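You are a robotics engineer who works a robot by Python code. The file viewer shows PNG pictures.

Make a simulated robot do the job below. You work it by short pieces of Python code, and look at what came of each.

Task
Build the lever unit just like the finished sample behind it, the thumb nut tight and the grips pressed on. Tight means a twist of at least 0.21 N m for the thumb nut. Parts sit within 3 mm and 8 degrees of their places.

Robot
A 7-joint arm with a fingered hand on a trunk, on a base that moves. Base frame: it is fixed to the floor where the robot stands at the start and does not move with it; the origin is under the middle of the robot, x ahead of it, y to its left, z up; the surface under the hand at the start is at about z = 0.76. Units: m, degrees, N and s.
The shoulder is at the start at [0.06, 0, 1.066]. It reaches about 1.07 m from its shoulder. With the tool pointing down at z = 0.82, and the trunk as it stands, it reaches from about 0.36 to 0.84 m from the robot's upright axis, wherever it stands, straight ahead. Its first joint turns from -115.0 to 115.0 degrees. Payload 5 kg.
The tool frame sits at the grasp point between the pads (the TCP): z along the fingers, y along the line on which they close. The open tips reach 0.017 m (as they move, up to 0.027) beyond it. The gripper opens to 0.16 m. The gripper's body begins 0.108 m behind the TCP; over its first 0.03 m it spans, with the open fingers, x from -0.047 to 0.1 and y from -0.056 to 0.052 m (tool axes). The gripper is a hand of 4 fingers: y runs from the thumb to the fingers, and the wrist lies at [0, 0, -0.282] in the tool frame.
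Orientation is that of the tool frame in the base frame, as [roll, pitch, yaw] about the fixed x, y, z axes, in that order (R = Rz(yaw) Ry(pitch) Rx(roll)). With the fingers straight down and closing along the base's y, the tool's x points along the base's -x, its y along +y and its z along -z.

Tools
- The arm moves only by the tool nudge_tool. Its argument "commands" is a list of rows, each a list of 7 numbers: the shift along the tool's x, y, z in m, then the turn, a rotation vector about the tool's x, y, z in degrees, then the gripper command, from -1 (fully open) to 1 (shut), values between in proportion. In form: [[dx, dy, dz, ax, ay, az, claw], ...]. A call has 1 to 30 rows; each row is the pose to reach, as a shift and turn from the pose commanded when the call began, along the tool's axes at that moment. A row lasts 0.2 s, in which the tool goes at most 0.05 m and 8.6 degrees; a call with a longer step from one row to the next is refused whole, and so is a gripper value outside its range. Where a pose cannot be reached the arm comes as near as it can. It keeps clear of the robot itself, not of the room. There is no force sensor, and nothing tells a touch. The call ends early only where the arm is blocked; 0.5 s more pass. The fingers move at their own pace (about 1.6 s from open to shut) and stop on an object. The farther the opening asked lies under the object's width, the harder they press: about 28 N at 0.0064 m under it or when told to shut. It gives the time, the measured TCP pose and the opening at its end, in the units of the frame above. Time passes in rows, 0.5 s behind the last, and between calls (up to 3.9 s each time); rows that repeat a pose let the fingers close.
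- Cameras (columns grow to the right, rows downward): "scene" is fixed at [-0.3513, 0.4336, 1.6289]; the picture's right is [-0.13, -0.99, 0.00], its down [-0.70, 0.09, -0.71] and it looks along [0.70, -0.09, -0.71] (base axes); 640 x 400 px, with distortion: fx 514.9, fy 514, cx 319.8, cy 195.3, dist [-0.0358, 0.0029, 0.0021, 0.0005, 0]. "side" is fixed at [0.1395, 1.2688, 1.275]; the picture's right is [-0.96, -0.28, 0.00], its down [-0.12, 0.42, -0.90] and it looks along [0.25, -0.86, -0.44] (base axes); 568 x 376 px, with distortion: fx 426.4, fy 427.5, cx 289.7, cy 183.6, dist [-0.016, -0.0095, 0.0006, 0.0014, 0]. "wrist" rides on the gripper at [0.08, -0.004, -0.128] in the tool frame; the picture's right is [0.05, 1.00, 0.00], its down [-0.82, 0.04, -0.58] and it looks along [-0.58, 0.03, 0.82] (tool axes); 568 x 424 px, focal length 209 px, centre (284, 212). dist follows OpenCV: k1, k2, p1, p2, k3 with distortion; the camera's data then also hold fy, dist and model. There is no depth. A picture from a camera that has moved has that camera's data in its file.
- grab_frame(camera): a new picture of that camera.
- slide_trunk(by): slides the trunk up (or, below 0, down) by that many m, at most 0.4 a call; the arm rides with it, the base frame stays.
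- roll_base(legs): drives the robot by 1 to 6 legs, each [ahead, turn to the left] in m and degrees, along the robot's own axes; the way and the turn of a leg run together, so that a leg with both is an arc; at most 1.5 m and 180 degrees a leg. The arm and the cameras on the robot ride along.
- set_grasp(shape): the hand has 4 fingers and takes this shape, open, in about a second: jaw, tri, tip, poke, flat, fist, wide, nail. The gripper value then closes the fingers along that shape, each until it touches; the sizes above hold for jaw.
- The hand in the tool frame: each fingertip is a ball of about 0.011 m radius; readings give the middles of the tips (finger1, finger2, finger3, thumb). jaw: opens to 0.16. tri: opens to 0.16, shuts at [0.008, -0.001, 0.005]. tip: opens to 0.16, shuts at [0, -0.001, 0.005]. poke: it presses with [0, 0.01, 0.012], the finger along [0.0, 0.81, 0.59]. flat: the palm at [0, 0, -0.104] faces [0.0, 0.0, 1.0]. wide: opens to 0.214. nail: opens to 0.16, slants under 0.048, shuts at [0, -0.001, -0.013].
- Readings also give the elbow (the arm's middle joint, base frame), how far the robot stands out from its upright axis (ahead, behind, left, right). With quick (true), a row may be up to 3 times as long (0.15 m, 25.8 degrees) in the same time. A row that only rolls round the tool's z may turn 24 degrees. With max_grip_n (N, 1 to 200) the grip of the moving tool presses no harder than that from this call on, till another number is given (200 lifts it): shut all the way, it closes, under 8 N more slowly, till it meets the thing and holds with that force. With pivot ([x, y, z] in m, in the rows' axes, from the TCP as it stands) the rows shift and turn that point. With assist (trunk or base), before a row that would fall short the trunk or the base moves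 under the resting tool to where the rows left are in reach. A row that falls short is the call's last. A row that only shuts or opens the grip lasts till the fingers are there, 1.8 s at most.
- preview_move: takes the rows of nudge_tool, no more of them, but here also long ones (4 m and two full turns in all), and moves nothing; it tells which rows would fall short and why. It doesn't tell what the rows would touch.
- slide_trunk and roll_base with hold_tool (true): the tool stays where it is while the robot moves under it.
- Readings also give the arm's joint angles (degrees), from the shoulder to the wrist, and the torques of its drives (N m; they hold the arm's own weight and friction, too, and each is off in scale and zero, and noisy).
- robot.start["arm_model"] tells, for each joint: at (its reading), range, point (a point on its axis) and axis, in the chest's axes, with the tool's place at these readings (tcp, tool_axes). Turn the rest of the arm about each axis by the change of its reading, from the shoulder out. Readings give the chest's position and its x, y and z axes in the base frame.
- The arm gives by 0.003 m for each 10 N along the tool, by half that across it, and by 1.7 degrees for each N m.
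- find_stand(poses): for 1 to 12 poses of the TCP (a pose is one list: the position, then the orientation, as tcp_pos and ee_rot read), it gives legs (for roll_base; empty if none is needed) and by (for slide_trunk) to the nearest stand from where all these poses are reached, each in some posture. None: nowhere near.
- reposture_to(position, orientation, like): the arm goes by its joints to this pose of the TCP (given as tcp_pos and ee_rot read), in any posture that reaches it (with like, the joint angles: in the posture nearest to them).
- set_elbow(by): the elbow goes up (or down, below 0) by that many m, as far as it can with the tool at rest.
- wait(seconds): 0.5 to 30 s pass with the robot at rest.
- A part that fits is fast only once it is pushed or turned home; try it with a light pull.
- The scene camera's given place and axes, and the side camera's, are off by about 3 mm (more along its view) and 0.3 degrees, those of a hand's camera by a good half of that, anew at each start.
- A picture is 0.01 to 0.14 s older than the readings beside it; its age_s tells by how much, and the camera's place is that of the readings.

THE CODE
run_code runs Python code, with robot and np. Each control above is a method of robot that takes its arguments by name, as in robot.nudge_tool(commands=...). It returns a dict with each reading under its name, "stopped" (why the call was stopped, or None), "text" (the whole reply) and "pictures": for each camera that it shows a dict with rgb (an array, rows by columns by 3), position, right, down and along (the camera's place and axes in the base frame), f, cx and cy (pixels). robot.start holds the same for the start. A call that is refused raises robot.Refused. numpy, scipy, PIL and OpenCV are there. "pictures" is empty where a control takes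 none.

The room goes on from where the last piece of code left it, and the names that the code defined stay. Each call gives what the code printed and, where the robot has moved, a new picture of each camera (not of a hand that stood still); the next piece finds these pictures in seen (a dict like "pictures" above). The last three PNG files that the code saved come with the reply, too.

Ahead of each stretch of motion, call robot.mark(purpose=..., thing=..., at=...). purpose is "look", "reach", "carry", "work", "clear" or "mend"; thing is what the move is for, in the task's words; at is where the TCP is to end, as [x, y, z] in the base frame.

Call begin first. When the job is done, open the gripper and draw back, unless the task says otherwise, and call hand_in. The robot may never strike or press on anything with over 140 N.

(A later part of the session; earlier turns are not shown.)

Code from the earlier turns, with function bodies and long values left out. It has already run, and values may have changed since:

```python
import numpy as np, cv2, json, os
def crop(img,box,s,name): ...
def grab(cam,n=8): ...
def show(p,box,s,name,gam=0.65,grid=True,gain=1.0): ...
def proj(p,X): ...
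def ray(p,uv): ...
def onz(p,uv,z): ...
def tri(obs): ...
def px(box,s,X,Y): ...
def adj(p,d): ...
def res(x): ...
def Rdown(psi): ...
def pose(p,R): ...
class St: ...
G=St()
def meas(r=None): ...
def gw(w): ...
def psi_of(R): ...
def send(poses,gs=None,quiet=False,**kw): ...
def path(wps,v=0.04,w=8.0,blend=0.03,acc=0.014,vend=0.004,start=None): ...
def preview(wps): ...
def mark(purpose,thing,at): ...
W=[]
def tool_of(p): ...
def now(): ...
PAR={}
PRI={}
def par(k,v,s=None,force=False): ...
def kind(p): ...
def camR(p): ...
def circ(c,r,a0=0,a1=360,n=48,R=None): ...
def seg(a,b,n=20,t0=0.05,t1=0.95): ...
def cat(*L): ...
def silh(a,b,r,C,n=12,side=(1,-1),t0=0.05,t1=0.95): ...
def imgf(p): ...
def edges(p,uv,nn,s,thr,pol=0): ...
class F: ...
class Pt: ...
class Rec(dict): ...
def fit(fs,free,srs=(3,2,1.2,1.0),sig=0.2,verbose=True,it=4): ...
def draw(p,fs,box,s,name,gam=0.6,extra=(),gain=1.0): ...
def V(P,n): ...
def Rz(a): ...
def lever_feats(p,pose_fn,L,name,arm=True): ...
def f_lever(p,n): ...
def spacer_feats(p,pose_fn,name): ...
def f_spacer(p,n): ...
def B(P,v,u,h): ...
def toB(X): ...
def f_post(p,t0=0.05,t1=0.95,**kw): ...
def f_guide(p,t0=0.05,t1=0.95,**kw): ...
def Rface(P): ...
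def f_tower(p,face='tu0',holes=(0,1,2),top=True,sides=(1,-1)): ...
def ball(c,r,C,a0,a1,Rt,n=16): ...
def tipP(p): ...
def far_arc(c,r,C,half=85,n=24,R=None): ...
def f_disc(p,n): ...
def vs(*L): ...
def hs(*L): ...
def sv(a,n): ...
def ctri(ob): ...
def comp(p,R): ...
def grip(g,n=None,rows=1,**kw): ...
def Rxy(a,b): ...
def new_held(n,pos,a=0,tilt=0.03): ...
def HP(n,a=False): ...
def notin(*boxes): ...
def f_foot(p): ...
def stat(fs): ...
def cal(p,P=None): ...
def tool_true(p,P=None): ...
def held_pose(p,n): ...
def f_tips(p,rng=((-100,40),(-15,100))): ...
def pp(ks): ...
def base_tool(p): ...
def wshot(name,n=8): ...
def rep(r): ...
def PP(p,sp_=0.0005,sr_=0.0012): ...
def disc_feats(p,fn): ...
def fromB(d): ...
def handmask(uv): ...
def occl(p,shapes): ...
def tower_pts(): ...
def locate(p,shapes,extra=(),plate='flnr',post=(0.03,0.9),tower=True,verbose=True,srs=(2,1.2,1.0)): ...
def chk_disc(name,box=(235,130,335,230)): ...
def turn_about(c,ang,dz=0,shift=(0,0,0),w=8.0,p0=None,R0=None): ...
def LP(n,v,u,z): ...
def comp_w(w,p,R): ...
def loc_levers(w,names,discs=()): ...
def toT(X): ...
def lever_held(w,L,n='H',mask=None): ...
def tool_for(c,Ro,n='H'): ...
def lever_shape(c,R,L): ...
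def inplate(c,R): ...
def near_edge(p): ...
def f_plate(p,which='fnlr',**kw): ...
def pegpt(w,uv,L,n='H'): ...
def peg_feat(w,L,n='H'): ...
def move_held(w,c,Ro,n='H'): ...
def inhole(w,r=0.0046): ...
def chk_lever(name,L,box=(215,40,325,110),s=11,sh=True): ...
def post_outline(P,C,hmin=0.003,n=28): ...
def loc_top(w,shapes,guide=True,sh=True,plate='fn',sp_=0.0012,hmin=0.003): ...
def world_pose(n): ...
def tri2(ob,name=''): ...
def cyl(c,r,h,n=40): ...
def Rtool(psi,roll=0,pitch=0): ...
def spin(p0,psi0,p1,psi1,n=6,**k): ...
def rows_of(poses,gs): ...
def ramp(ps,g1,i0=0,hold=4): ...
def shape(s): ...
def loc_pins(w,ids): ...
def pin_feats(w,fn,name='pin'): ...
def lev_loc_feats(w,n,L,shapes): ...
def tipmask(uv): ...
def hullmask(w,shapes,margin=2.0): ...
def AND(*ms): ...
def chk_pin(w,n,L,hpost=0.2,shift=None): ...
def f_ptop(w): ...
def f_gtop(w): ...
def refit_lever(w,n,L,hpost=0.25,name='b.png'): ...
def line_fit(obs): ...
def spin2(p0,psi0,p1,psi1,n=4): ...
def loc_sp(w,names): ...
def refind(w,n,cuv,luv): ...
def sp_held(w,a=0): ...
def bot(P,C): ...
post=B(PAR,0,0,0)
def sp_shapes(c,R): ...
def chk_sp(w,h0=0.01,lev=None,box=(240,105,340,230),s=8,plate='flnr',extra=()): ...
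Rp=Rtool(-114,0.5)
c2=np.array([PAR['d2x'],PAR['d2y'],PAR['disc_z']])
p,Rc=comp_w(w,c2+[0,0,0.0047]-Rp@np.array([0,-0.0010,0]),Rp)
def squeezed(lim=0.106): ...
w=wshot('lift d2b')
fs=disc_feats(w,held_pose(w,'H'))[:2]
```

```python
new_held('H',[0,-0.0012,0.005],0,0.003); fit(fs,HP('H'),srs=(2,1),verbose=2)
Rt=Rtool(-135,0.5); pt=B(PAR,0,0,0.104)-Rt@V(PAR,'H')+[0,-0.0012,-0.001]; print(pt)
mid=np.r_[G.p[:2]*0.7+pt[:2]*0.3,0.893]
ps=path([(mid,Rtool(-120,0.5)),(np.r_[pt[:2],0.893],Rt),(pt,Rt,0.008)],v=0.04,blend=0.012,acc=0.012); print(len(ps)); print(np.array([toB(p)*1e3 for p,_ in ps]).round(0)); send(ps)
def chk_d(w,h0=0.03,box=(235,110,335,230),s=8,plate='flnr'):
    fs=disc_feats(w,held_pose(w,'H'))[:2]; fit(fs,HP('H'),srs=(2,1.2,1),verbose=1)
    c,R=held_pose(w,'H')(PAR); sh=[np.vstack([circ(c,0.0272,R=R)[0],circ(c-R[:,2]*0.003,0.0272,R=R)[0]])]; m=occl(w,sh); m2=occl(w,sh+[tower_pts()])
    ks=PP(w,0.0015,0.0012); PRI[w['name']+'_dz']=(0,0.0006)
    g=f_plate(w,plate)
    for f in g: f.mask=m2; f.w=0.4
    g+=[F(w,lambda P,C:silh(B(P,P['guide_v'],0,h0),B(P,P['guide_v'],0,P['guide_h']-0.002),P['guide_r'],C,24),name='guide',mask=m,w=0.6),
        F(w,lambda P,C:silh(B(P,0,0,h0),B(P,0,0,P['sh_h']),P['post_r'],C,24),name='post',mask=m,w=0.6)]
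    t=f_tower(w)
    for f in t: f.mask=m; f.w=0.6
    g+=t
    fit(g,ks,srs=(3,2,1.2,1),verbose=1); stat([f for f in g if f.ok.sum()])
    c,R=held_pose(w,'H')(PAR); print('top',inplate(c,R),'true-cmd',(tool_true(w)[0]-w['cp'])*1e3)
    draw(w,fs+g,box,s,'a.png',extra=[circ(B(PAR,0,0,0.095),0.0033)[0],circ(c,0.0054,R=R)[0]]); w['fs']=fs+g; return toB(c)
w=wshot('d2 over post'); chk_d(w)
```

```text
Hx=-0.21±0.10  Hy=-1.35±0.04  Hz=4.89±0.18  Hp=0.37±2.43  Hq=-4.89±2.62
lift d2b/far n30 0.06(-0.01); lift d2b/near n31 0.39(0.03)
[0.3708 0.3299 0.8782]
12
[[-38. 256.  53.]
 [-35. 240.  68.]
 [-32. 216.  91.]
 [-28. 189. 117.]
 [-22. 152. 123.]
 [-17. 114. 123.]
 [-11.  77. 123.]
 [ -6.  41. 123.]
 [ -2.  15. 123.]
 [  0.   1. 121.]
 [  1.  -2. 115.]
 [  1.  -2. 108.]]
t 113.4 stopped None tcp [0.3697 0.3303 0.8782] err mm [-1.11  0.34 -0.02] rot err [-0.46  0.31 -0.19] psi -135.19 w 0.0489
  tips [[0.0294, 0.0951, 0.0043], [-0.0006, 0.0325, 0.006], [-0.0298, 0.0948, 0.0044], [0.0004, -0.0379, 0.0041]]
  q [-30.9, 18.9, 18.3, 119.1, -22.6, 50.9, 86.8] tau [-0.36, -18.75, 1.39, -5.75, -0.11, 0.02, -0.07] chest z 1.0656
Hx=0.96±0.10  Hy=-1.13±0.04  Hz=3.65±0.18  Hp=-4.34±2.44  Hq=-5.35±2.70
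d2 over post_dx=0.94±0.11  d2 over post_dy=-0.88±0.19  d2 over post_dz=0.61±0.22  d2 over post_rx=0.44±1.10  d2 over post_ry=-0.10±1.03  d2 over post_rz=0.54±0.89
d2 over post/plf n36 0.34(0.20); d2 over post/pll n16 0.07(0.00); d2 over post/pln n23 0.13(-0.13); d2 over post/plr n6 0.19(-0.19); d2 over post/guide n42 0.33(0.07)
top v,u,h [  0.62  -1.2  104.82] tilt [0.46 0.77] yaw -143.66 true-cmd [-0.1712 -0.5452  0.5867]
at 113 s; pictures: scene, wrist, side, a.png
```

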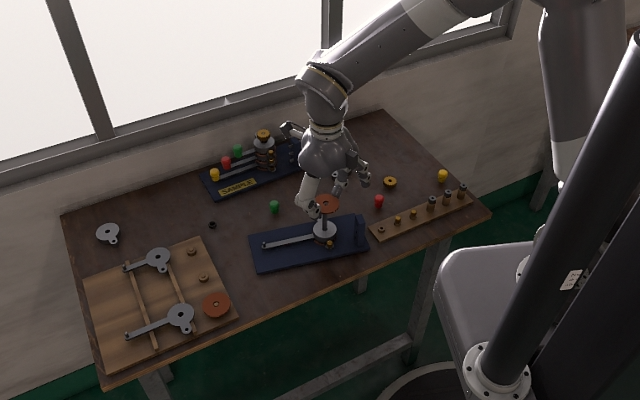

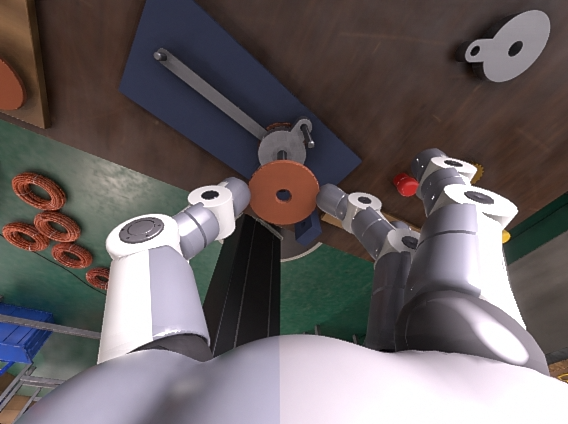

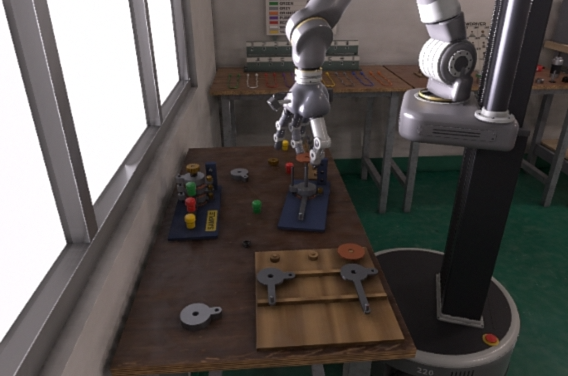

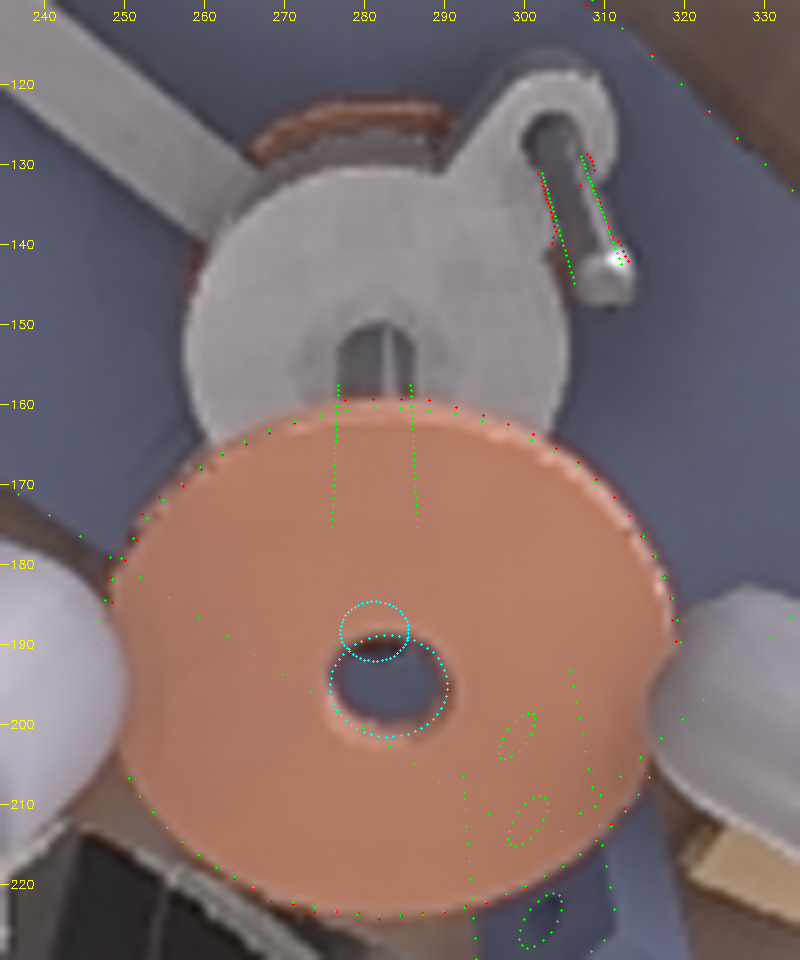

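```python
for k,v in zip('xyzpq',(0.0001,-0.00125,0.0047,0,0)): PAR['H'+k]=v
c,R=held_pose(w,'H')(PAR); print(inplate(c,R))
Ro2=Rz(np.radians(-135)); p,R=move_held(w,B(PAR,0,0,0.0995),Rxy(0,0)@Ro2); print((p-G.p)*1e3,psi_of(R))
send(path([(p,R)],v=0.005))
w=wshot('d2 at tip'); chk_d(w,box=(255,165,315,225),s=14)
```

```text
v,u,h [ -0.14  -1.62 103.78] tilt [0.07 0.79] yaw -143.65
[-0.0917  1.5656 -4.2922] -134.83832476826353
t 114.1 stopped None tcp [0.3694 0.3319 0.8756] err mm [-1.24  0.37  1.71] rot err [-0.19  0.05 -0.34] psi -135.18 w 0.0489
  tips [[0.0294, 0.0951, 0.0043], [-0.0006, 0.0325, 0.006], [-0.0298, 0.0948, 0.0044], [0.0004, -0.0379, 0.0041]]
  q [-30.6, 19.0, 18.5, 119.7, -21.8, 49.2, 87.0] tau [0.43, -17.55, 1.71, -5.86, 0.16, -0.01, -0.06] chest z 1.0656
Hx=1.07±0.10  Hy=-1.20±0.04  Hz=3.52±0.17  Hp=-2.13±2.43  Hq=-5.01±2.67
d2 at tip_dx=0.31±0.10  d2 at tip_dy=-0.43±0.19  d2 at tip_dz=0.09±0.23  d2 at tip_rx=0.12±1.11  d2 at tip_ry=-0.36±1.04  d2 at tip_rz=0.09±0.95
d2 at tip/plf n34 0.48(0.48); d2 at tip/pll n16 0.14(0.06); d2 at tip/pln n22 0.09(-0.09); d2 at tip/plr n5 0.27(-0.27); d2 at tip/guide n41 0.22(0.05)
top v,u,h [  0.15   1.14 101.9 ] tilt [-0.01 -0.13] yaw -143.67 true-cmd [-0.9333 -0.0658  1.7989]
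at 114 s; pictures: scene, wrist, side, a.png
```

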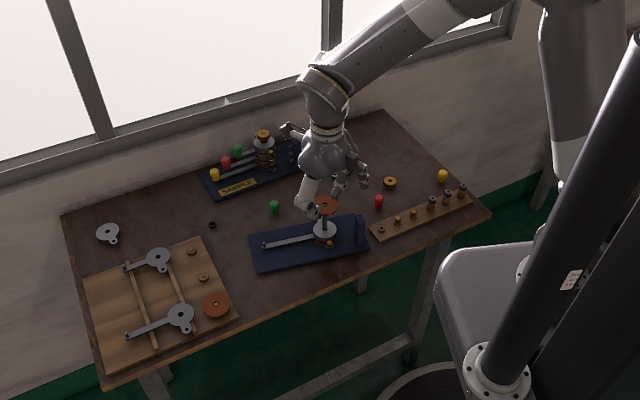

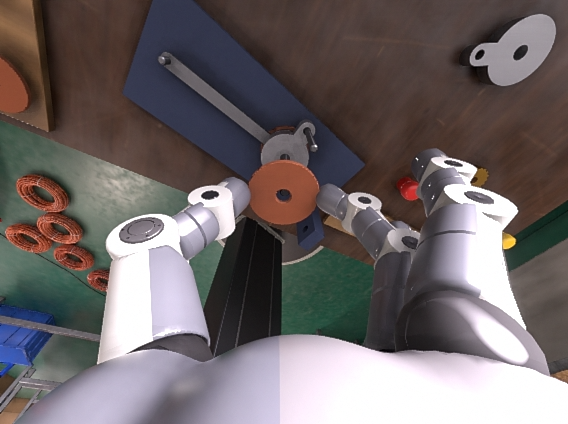

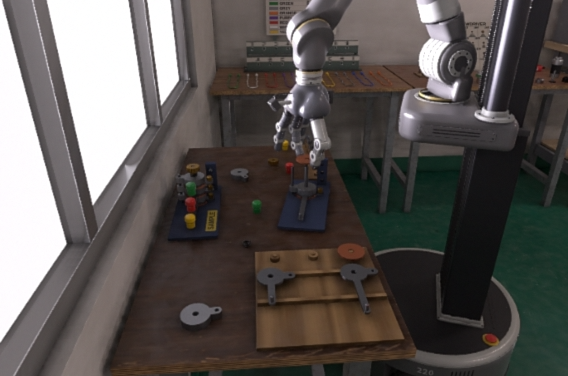

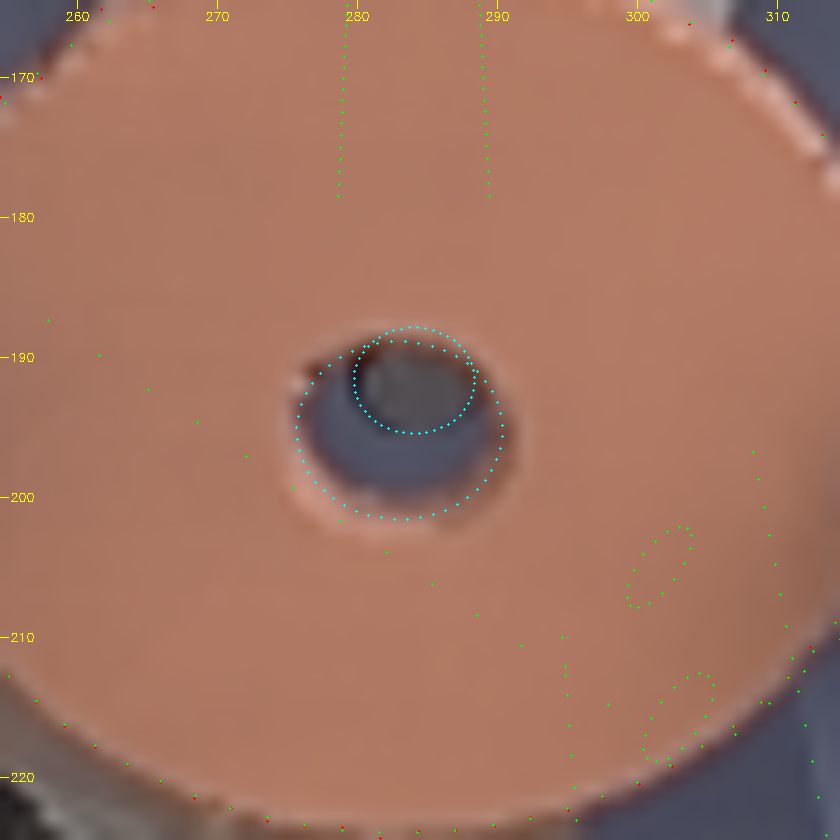

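```python
def fixH(v=(0.0001,-0.00125,0.0047,0,0)):
    for k,x in zip('xyzpq',v): PAR['H'+k]=x
    print('fixed',inplate(*held_pose(w,'H')(PAR)))
fixH(); p,R=move_held(w,B(PAR,0,0,0.082),Ro2); print((p-G.p)*1e3,psi_of(R))
p1=p.copy(); p1[2]=G.p[2]-0.002
send([(p1,R)]+path([(p,R)],v=0.005,start=(p1,R)))
w=wshot('d2 on thread'); chk_d(w,box=(255,165,315,225),s=14); fixH()
```

```text
fixed v,u,h [ -0.65   0.61 100.71] tilt [-0.31 -0.2 ] yaw -143.67
[  0.7622  -0.4793 -18.7122] -134.66313256919128
t 115.4 stopped None tcp [0.3701 0.3313 0.8561] err mm [-1.32  0.25  0.89] rot err [ 0.06 -0.13  0.  ] psi -134.66 w 0.0489
  tips [[0.0294, 0.0951, 0.0043], [-0.0006, 0.0325, 0.006], [-0.0298, 0.0948, 0.0044], [0.0004, -0.0379, 0.0041]]
  q [-31.0, 21.1, 17.9, 120.2, -22.0, 46.2, 88.0] tau [-0.72, -19.31, 1.56, -5.28, 0.15, 0.0, -0.07] chest z 1.0656
Hx=0.55±0.09  Hy=-1.14±0.04  Hz=4.07±0.17  Hp=-2.67±2.38  Hq=-3.48±2.58
d2 on thread_dx=1.39±0.09  d2 on thread_dy=-0.67±0.17  d2 on thread_dz=0.12±0.24  d2 on thread_rx=0.21±1.11  d2 on thread_ry=-0.34±1.05  d2 on thread_rz=0.31±0.90
d2 on thread/plf n33 0.35(0.34); d2 on thread/pll n15 0.10(0.00); d2 on thread/pln n19 0.07(-0.07); d2 on thread/plr n3 0.42(-0.42); d2 on thread/guide n46 0.17(0.02)
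top v,u,h [ 1.37 -0.31 81.85] tilt [ 0.04 -0.23] yaw -143.14 true-cmd [ 0.0632 -0.4286  1.013 ]
fixed v,u,h [ 0.94 -0.49 81.22] tilt [-0.21 -0.23] yaw -143.14
at 115 s; pictures: scene, wrist, side, a.png
```

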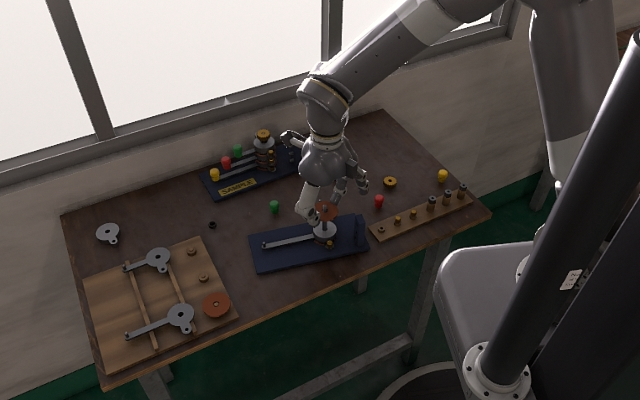

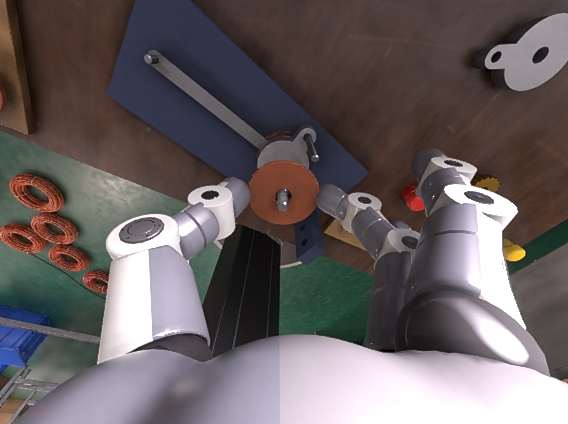

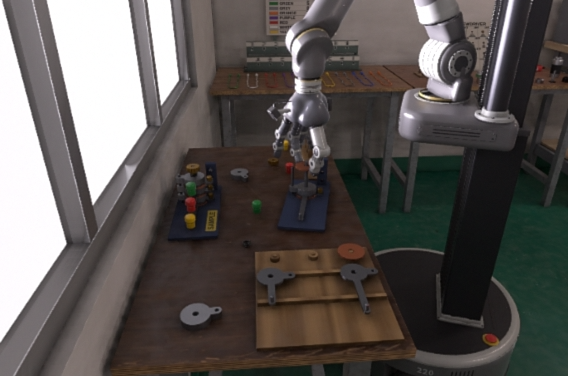

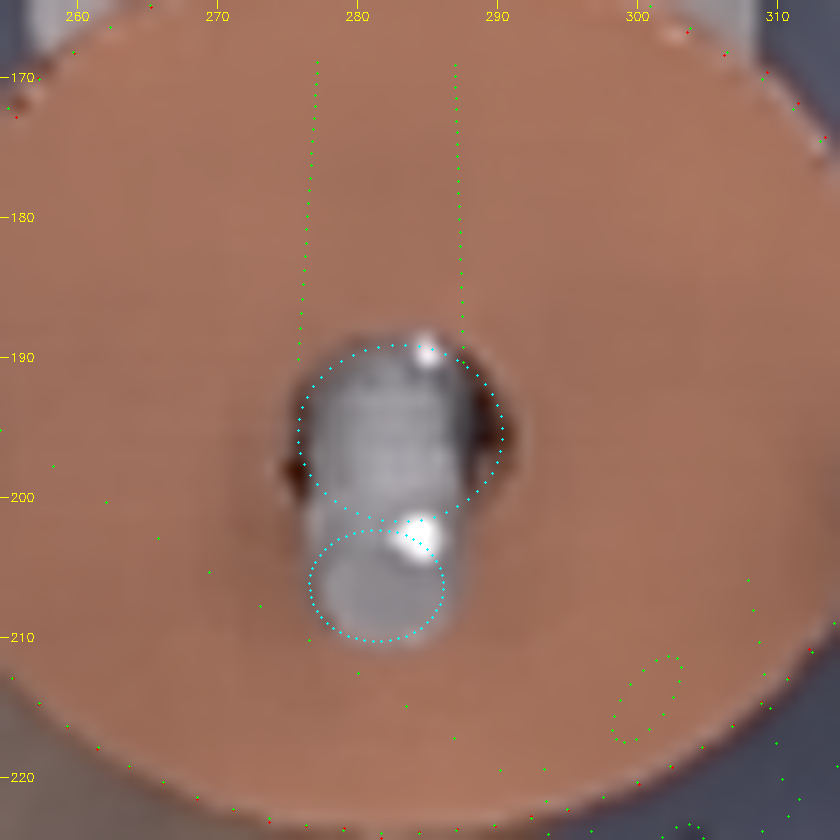

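```python
p,R=move_held(w,B(PAR,0.0001,0,0.066),Ro2); print((p-G.p)*1e3,psi_of(R))
p1=p.copy(); p1[2]=G.p[2]-0.001
send([(p1,R)]+path([(p,R)],v=0.005,start=(p1,R),vend=0.005))
w=wshot('d2 past shoulder'); chk_d(w,box=(235,130,335,240),s=8); Hn=V(PAR,'H'); fixH()
if abs(Hn[2]-0.0043)<0.0013 and abs(Hn[0]-0.0004)<0.0013:
    p,R=move_held(w,B(PAR,0,0,0.0275),Ro2); print((p-G.p)*1e3)
    send(path([(p,R)],v=0.010,vend=0.003))
    w=wshot('d2 down'); chk_d(w,box=(235,130,335,240),s=8,h0=0.035); fixH()
```

```text
[ -0.8976   0.3775 -15.2141] -135.01815482783397
t 116.6 stopped None tcp [0.369  0.3327 0.8395] err mm [-1.57  1.31 -0.43] rot err [-0.15  0.13 -0.14] psi -135.15 w 0.0489
  tips [[0.0294, 0.0951, 0.0043], [0.0007, 0.0342, 0.0062], [-0.0298, 0.0948, 0.0044], [0.0004, -0.0379, 0.0041]]
  q [-31.8, 23.3, 17.2, 119.9, -22.4, 44.7, 89.7] tau [-1.4, -18.21, 2.76, -4.46, 0.35, 0.2, -0.07] chest z 1.0656
Hx=0.29±0.10  Hy=-0.97±0.04  Hz=4.49±0.17  Hp=1.57±2.44  Hq=-1.32±2.57
d2 past shoulder_dx=1.56±0.08  d2 past shoulder_dy=-1.07±0.16  d2 past shoulder_dz=0.71±0.25  d2 past shoulder_rx=0.36±1.12  d2 past shoulder_ry=-0.17±1.06  d2 past shoulder_rz=0.08±0.90
d2 past shoulder/plf n29 0.37(0.37); d2 past shoulder/pll n14 0.10(-0.01); d2 past shoulder/pln n17 0.11(-0.09); d2 past shoulder/plr n1 0.55(-0.55); d2 past shoulder/guide n45 0.13(-0.00)
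top v,u,h [ 0.42  0.55 65.48] tilt [0.3  0.28] yaw -143.65 true-cmd [-0.0094  0.2394  0.2862]
fixed v,u,h [ 0.11  0.66 65.27] tilt [0.3  0.16] yaw -143.65
[ -0.0264  -0.6828 -37.7732]
t 117.9 stopped None tcp [0.3696 0.3312 0.8023] err mm [-0.88  0.48  0.16] rot err [ 0.03  0.02 -0.31] psi -135.18 w 0.0489
  tips [[0.0294, 0.0951, 0.0043], [-0.0004, 0.0331, 0.0065], [-0.0298, 0.0948, 0.0044], [0.0004, -0.0379, 0.0041]]
  q [-33.3, 27.3, 15.5, 121.2, -22.8, 37.9, 93.4] tau [-0.29, -18.88, 1.32, -3.92, 0.0, 0.31, -0.1] chest z 1.0657
Hx=0.84±0.10  Hy=-1.23±0.04  Hz=3.62±0.17  Hp=1.60±2.46  Hq=-1.37±2.63
d2 down_dx=0.97±0.06  d2 down_dy=-0.77±0.15  d2 down_dz=0.35±0.25  d2 down_rx=0.01±1.14  d2 down_ry=-0.42±1.11  d2 down_rz=0.00±0.91
d2 down/plf n28 0.21(0.18); d2 down/pll n13 0.12(0.02); d2 down/pln n14 0.31(-0.28); d2 down/guide n15 0.13(0.03)
top v,u,h [ 0.64 -0.11 28.8 ] tilt [-0.14 -0.02] yaw -143.67 true-cmd [ 0.0953 -0.2932  0.501 ]
fixed v,u,h [ 0.04 -0.53 27.72] tilt [-0.15 -0.14] yaw -143.67
at 118 s; pictures: scene, wrist, side, a.png
```

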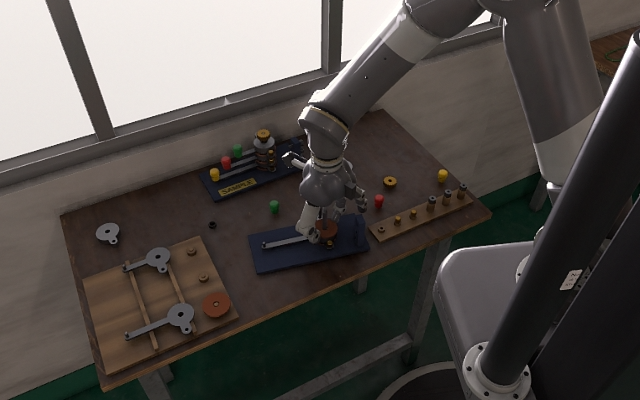

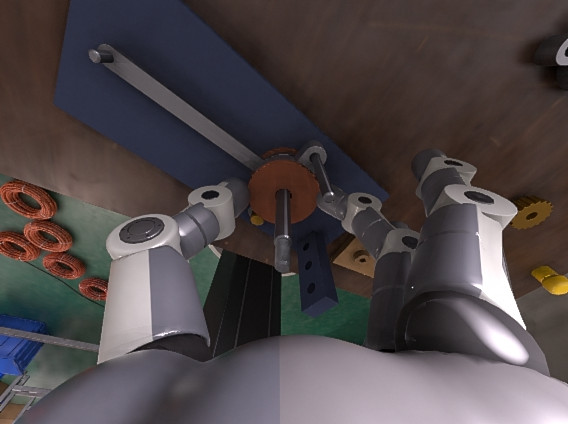

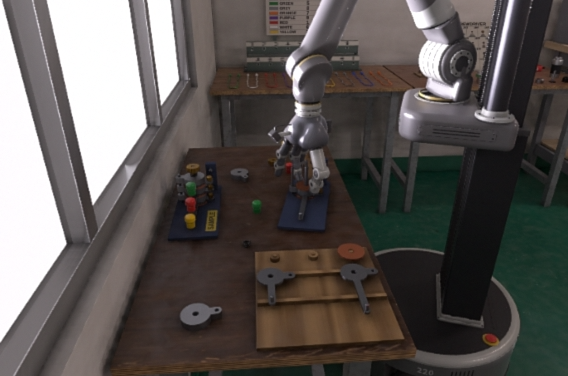

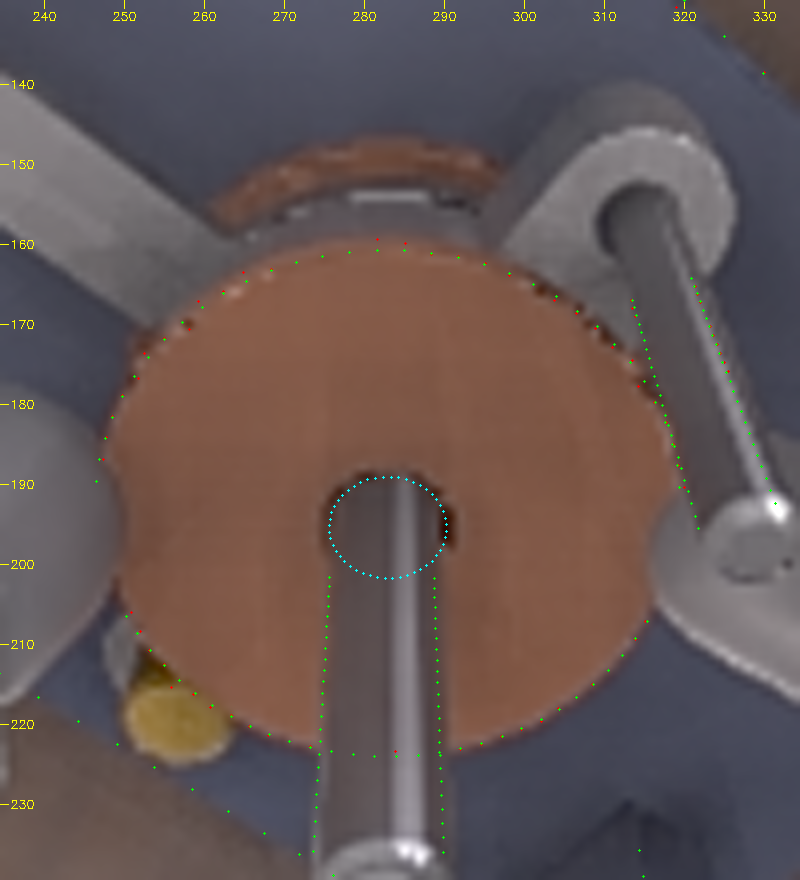

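```python
mark('clear','friction disc',G.p+[0,0,0.09])
send([(G.p+[0,0,-0.0007],G.R)]*3,[gw(0.054),gw(0.060),gw(0.066)])
w=wshot('d2 released'); show(w,(220,120,360,290),5,'a.png')
wa=[x for x in W if x['name']=='above d2'][0]; q=cal(wa)
cM=np.array([PAR['LMx'],PAR['LMy'],0.7824]); aM=PAR['LMa']; RM=Rz(aM); print(cM,np.degrees(aM),[k for k in PAR if k.startswith('LM') or k.startswith('lev')])
ex=[seg(np.r_[cM[:2],0.7774]+RM@[-0.05,u,0],np.r_[cM[:2],0.7774]+RM@[0.15,u,0],80)[0] for u in(-0.016,-0.008)]
draw(wa,[],(130,40,330,230),5,'b.png',extra=ex)
```

```text
t 119.8 stopped None tcp [0.3695 0.3313 0.8019] err mm [-0.99  0.58  0.37] rot err [ 0.08 -0.1  -0.18] psi -135.05 w 0.0653
  tips [[0.0297, 0.1247, -0.0151], [-0.0009, 0.0428, 0.0053], [-0.0306, 0.1243, -0.0143], [0.0, -0.0446, 0.0046]]
  q [-33.4, 27.4, 15.4, 121.2, -22.9, 37.8, 93.6] tau [0.2, -19.96, 1.51, -4.45, 0.01, 0.09, -0.14] chest z 1.0656
[0.203  0.6268 0.7824] 20.824782923286897 ['lev_z', 'LMx', 'LMy', 'LMa', 'LMl']
at 120 s; pictures: scene, wrist, side, a.png, b.png
```

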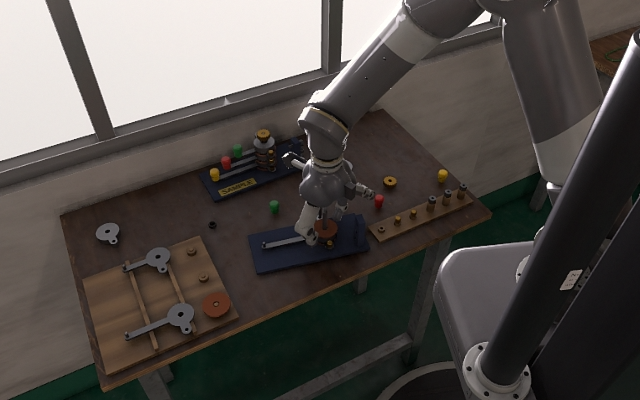

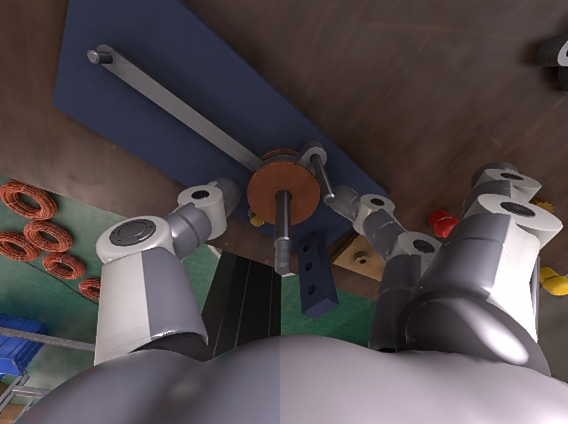

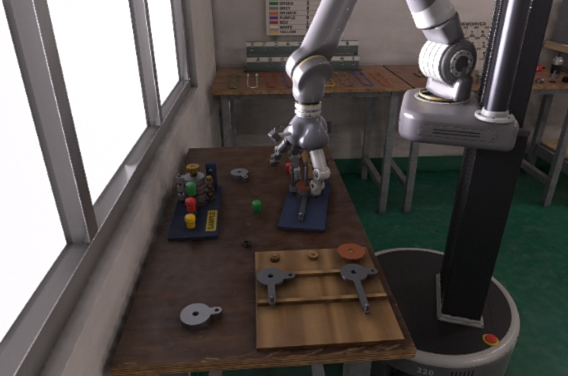

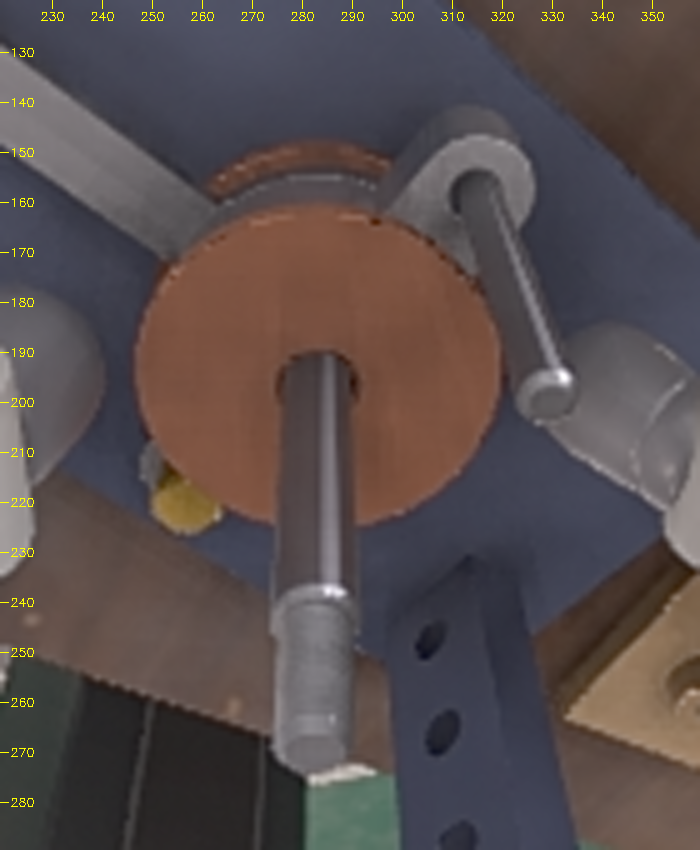

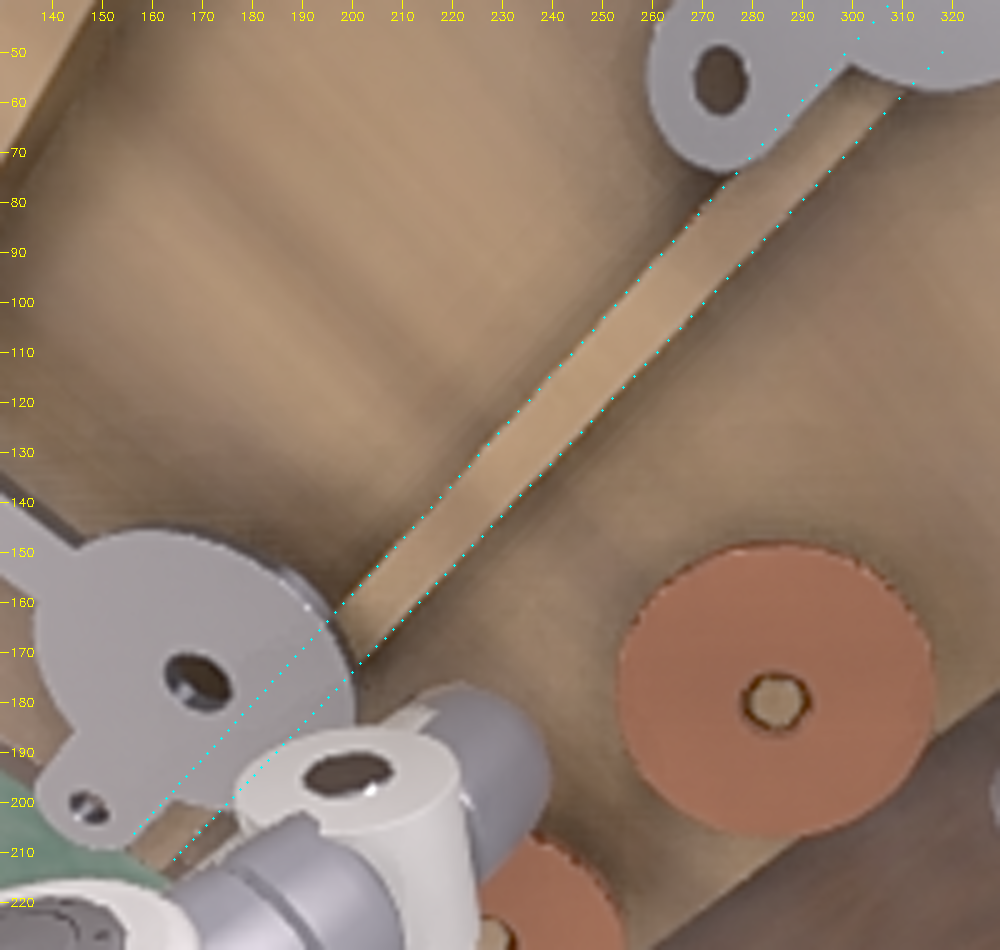

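```python
Rp=Rtool(np.degrees(aM)-145,0.5); up=np.r_[post[:2],0.905]
tgt=cM+[0,0,0.027]-Rp@np.array([0,-0.001,0])+[0.0012,0,-0.001]
mark('reach','middle lever',cM+[0,0,0.004])
ps=path([(up,G.R),(np.r_[cM[:2]*0.8+up[:2]*0.2,0.87],Rp),(tgt,Rp)],v=0.04,blend=0.015)
print(np.array([toB(p)*1e3 for p,_ in ps]).round(0)[:6])
send(ps,ramp(ps,gw(0.064),i0=4))
w=wshot('above LM'); fl=f_lever(w,'LM')
for f in fl: f.mask=lambda uv:~(((uv[:,0]<243)&(uv[:,1]>172))|((uv[:,0]>325)&(uv[:,1]>178)))
fit(fl,PP(w,0.0015,0.001),srs=(3,1.5,1),verbose=1); stat(fl); draw(w,fl,(120,20,400,250),4,'a.png')
tp,Rt=tool_true(w); print('true-cmd',(tp-w['cp'])*1e3,'hub in tool',Rt.T@(cM-tp)*1e3)
```

```text
[[  1.  -1.  44.]
 [  0.  -1.  70.]
 [  0.  -0. 107.]
 [ -6.  17. 132.]
 [-20.  53. 127.]
 [-34.  89. 122.]]
t 123.2 stopped None tcp [0.2043 0.6276 0.8088] err mm [-0.8   1.31  0.36] rot err [ 0.1   0.02 -0.07] psi -124.25 w 0.0648
  tips [[0.0297, 0.1247, -0.0151], [-0.0009, 0.0428, 0.0053], [-0.0305, 0.1244, -0.0152], [0.0, -0.0446, 0.0046]]
  q [-64.5, 48.5, 19.5, 81.2, -35.6, 62.7, 106.4] tau [0.37, -29.11, 3.82, -6.57, 0.08, 0.01, -0.03] chest z 1.0656
above LM_dx=1.11±0.06  above LM_dy=-0.21±0.08  above LM_dz=-0.61±0.15  above LM_rx=-0.06±0.92  above LM_ry=-0.26±0.96  above LM_rz=-0.96±0.58
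above LM/LMhub n43 0.15(-0.02); above LM/LMhole n16 0.10(0.09); above LM/LMlugh n12 0.12(0.12); above LM/LMlug n12 0.06(0.02); above LM/LMarm_ n28 0.08(0.03)
true-cmd [ 0.3057  1.0976 -0.2508] hub in tool [-1.7903 -1.8232 25.7424]
at 123 s; pictures: scene, wrist, side, a.png
```

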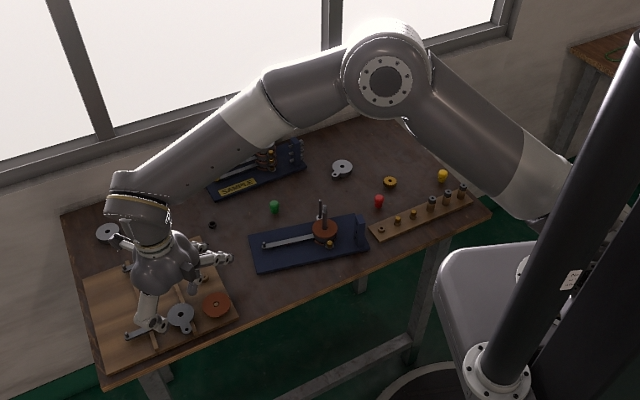

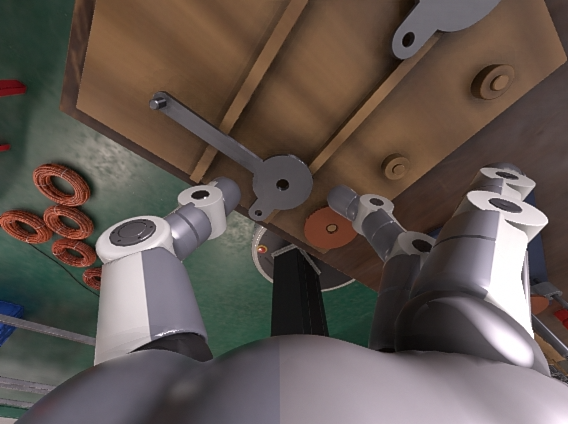

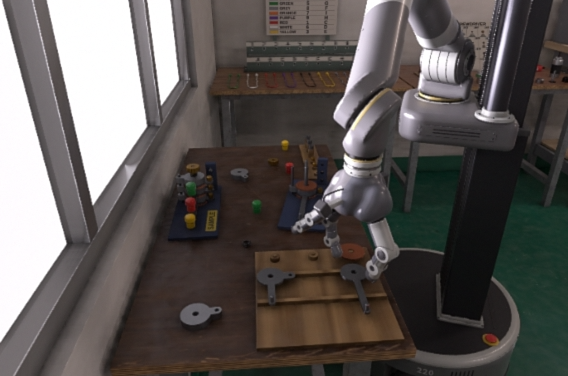

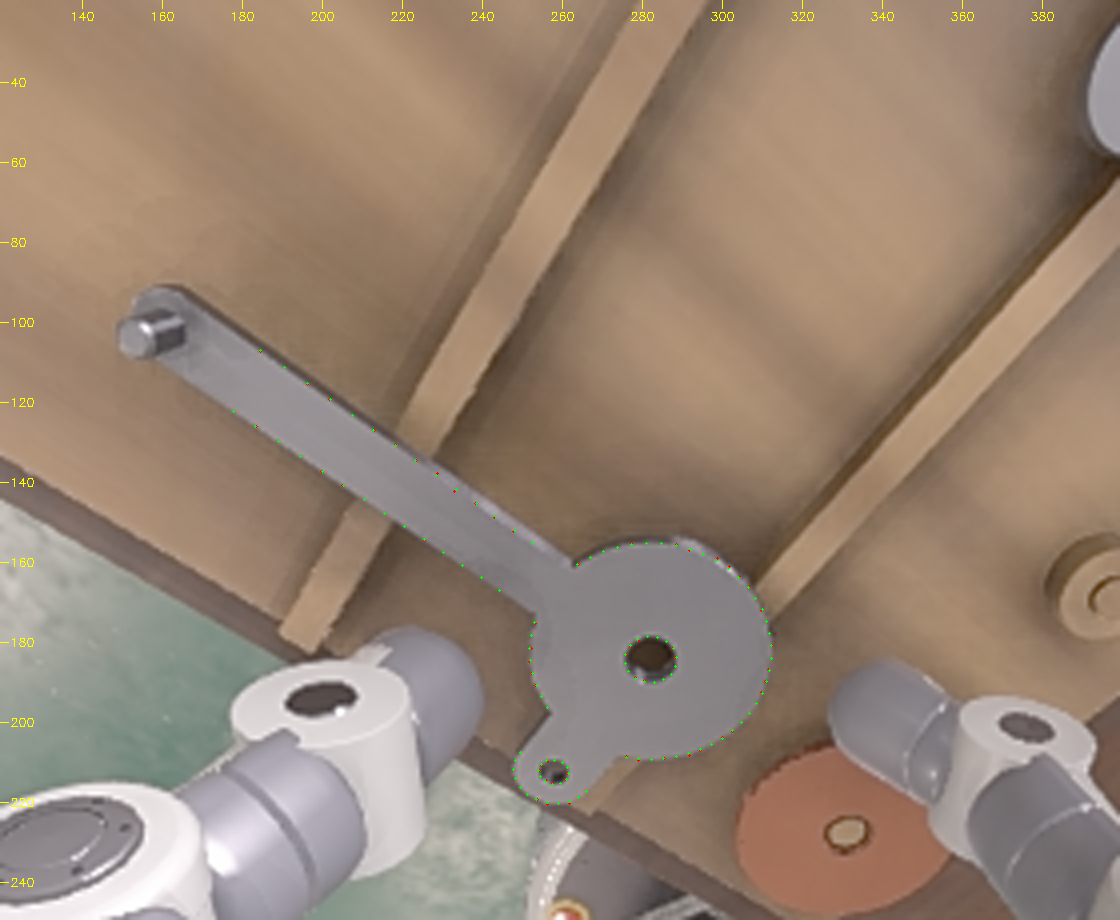

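```python
p,Rc=comp_w(w,cM+[0,0,0.0032]-Rp@np.array([0,-0.0012,0]),Rp); print(p)
send(path([(p,Rc)],v=0.012))
def lev_in_hand(w,L,tilt=0.002,a=None,v=None):
    new_held('H',V(PAR,'H') if v is None else v,PAR['Ha'] if a is None else a,tilt)
    fs=lever_feats(w,held_pose(w,'H'),PAR[L],'h')+[peg_feat(w,L)]
    fs[0].mask=lambda uv:np.abs(uv[:,1]-196)>9
    fit(fs,HP('H',1),srs=(3.5,2,1),verbose=2); return fs
w=wshot('at LM'); fs=lev_in_hand(w,'LMl',a=np.radians(145),v=[0,-0.001,0.004]); draw(w,fs,(120,60,380,260),4,'a.png')
```

```text
[0.2037 0.6251 0.7859]
t 124.2 stopped None tcp [0.2025 0.6274 0.7872] err mm [-1.24  2.33  1.29] rot err [ 0.29  0.07 -0.22] psi -124.27 w 0.0648
  tips [[0.0297, 0.1247, -0.0151], [0.0002, 0.0426, 0.006], [-0.0305, 0.1244, -0.0152], [0.0, -0.0446, 0.0046]]
  q [-64.9, 50.2, 19.0, 81.6, -35.4, 60.1, 107.7] tau [0.69, -28.66, 3.13, -5.87, 0.03, 0.07, -0.12] chest z 1.0656
Hx=0.15±0.05  Hy=-0.63±0.03  Hz=3.79±0.08  Hp=-2.17±1.71  Hq=-0.24±1.31  Ha=2534.57±0.83
at LM/hhub n34 0.14(0.01); at LM/hhole n16 0.15(0.15); at LM/hlugh n12 0.11(0.11); at LM/hlug n12 0.23(-0.14); at LM/harm_ n28 0.12(0.02); at LM/peg n11 0.17(0.05)
at 124 s; pictures: scene, wrist, side, a.png
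```

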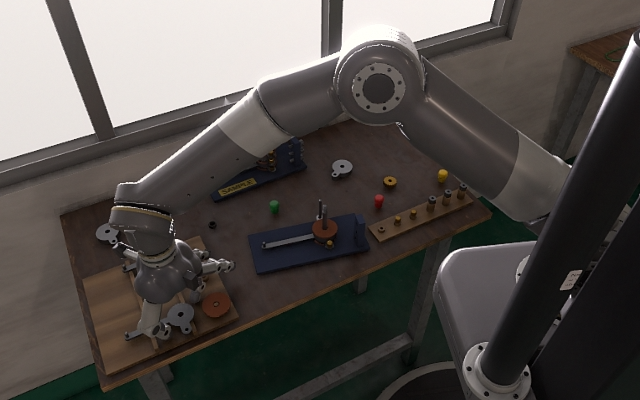

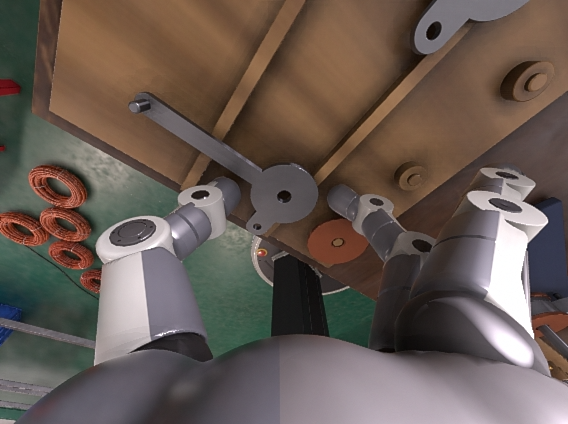

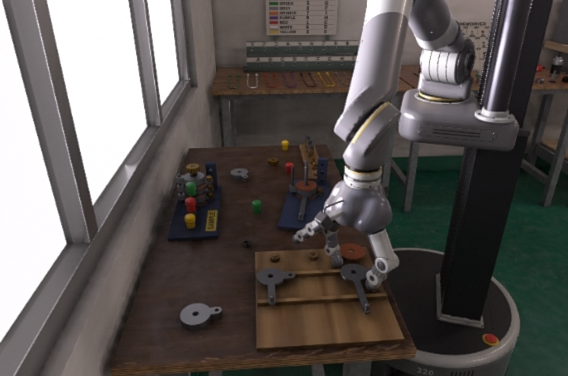

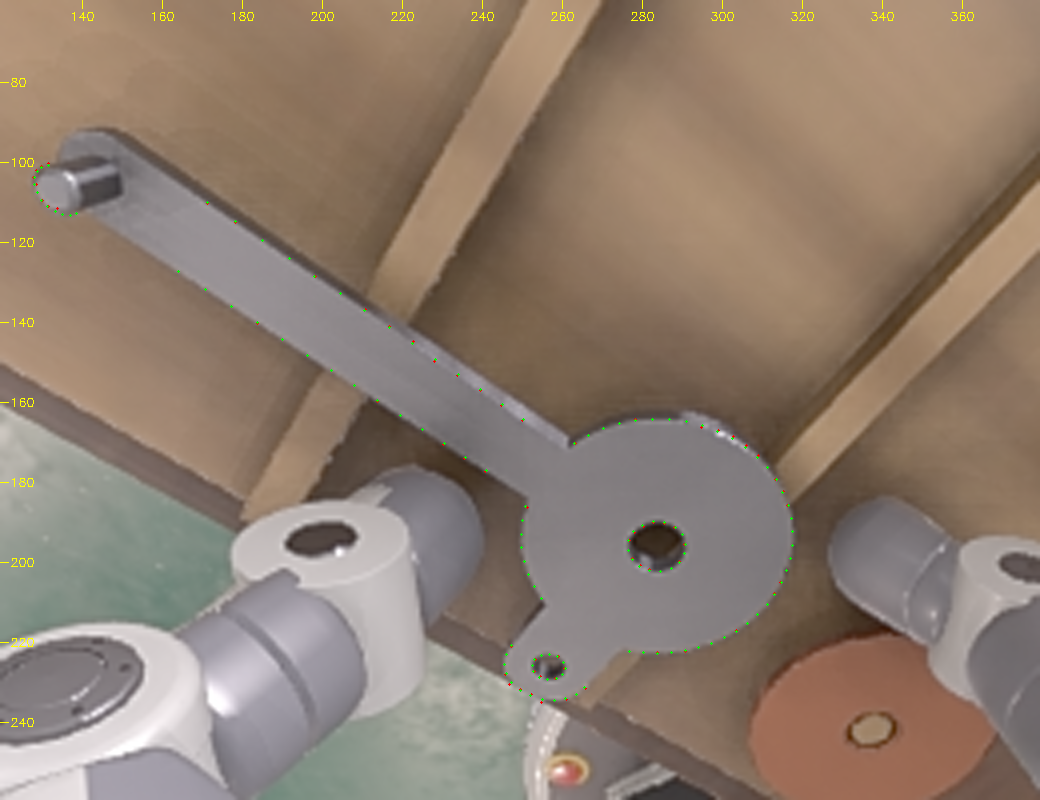

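```python
send([(G.p+[0,0,-0.0005],G.R)]*9,[G.g]+[1]*8,max_grip_n=14)
w=wshot('grip LM',6); fs=lev_in_hand(w,'LMl',0.03); draw(w,fs,(120,60,380,260),4,'a.png')
```

```text
t 126.4 stopped None tcp [0.2033 0.6271 0.787 ] err mm [-0.46  2.02  1.64] rot err [ 0.36  0.17 -0.23] psi -124.28 w 0.0448
  tips [[0.0305, 0.1069, -0.0007], [0.0, 0.0302, 0.0063], [-0.0307, 0.1032, 0.0], [0.0008, -0.036, 0.0035]]
  q [-64.6, 50.1, 19.2, 81.8, -35.2, 59.8, 107.6] tau [1.0, -27.61, 2.08, -5.56, -0.31, 0.24, -0.08] chest z 1.0656
Hx=0.38±0.07  Hy=-1.84±0.04  Hz=3.95±0.11  Hp=-2.80±3.28  Hq=-0.67±1.76  Ha=2520.42±1.17
grip LM/hhub n34 0.12(-0.05); grip LM/hhole n16 0.13(0.12); grip LM/hlugh n12 0.14(0.14); grip LM/hlug n12 0.14(0.10); grip LM/harm_ n28 0.10(0.02); grip LM/peg n12 0.16(-0.06)
at 126 s; pictures: scene, wrist, side, a.png
```

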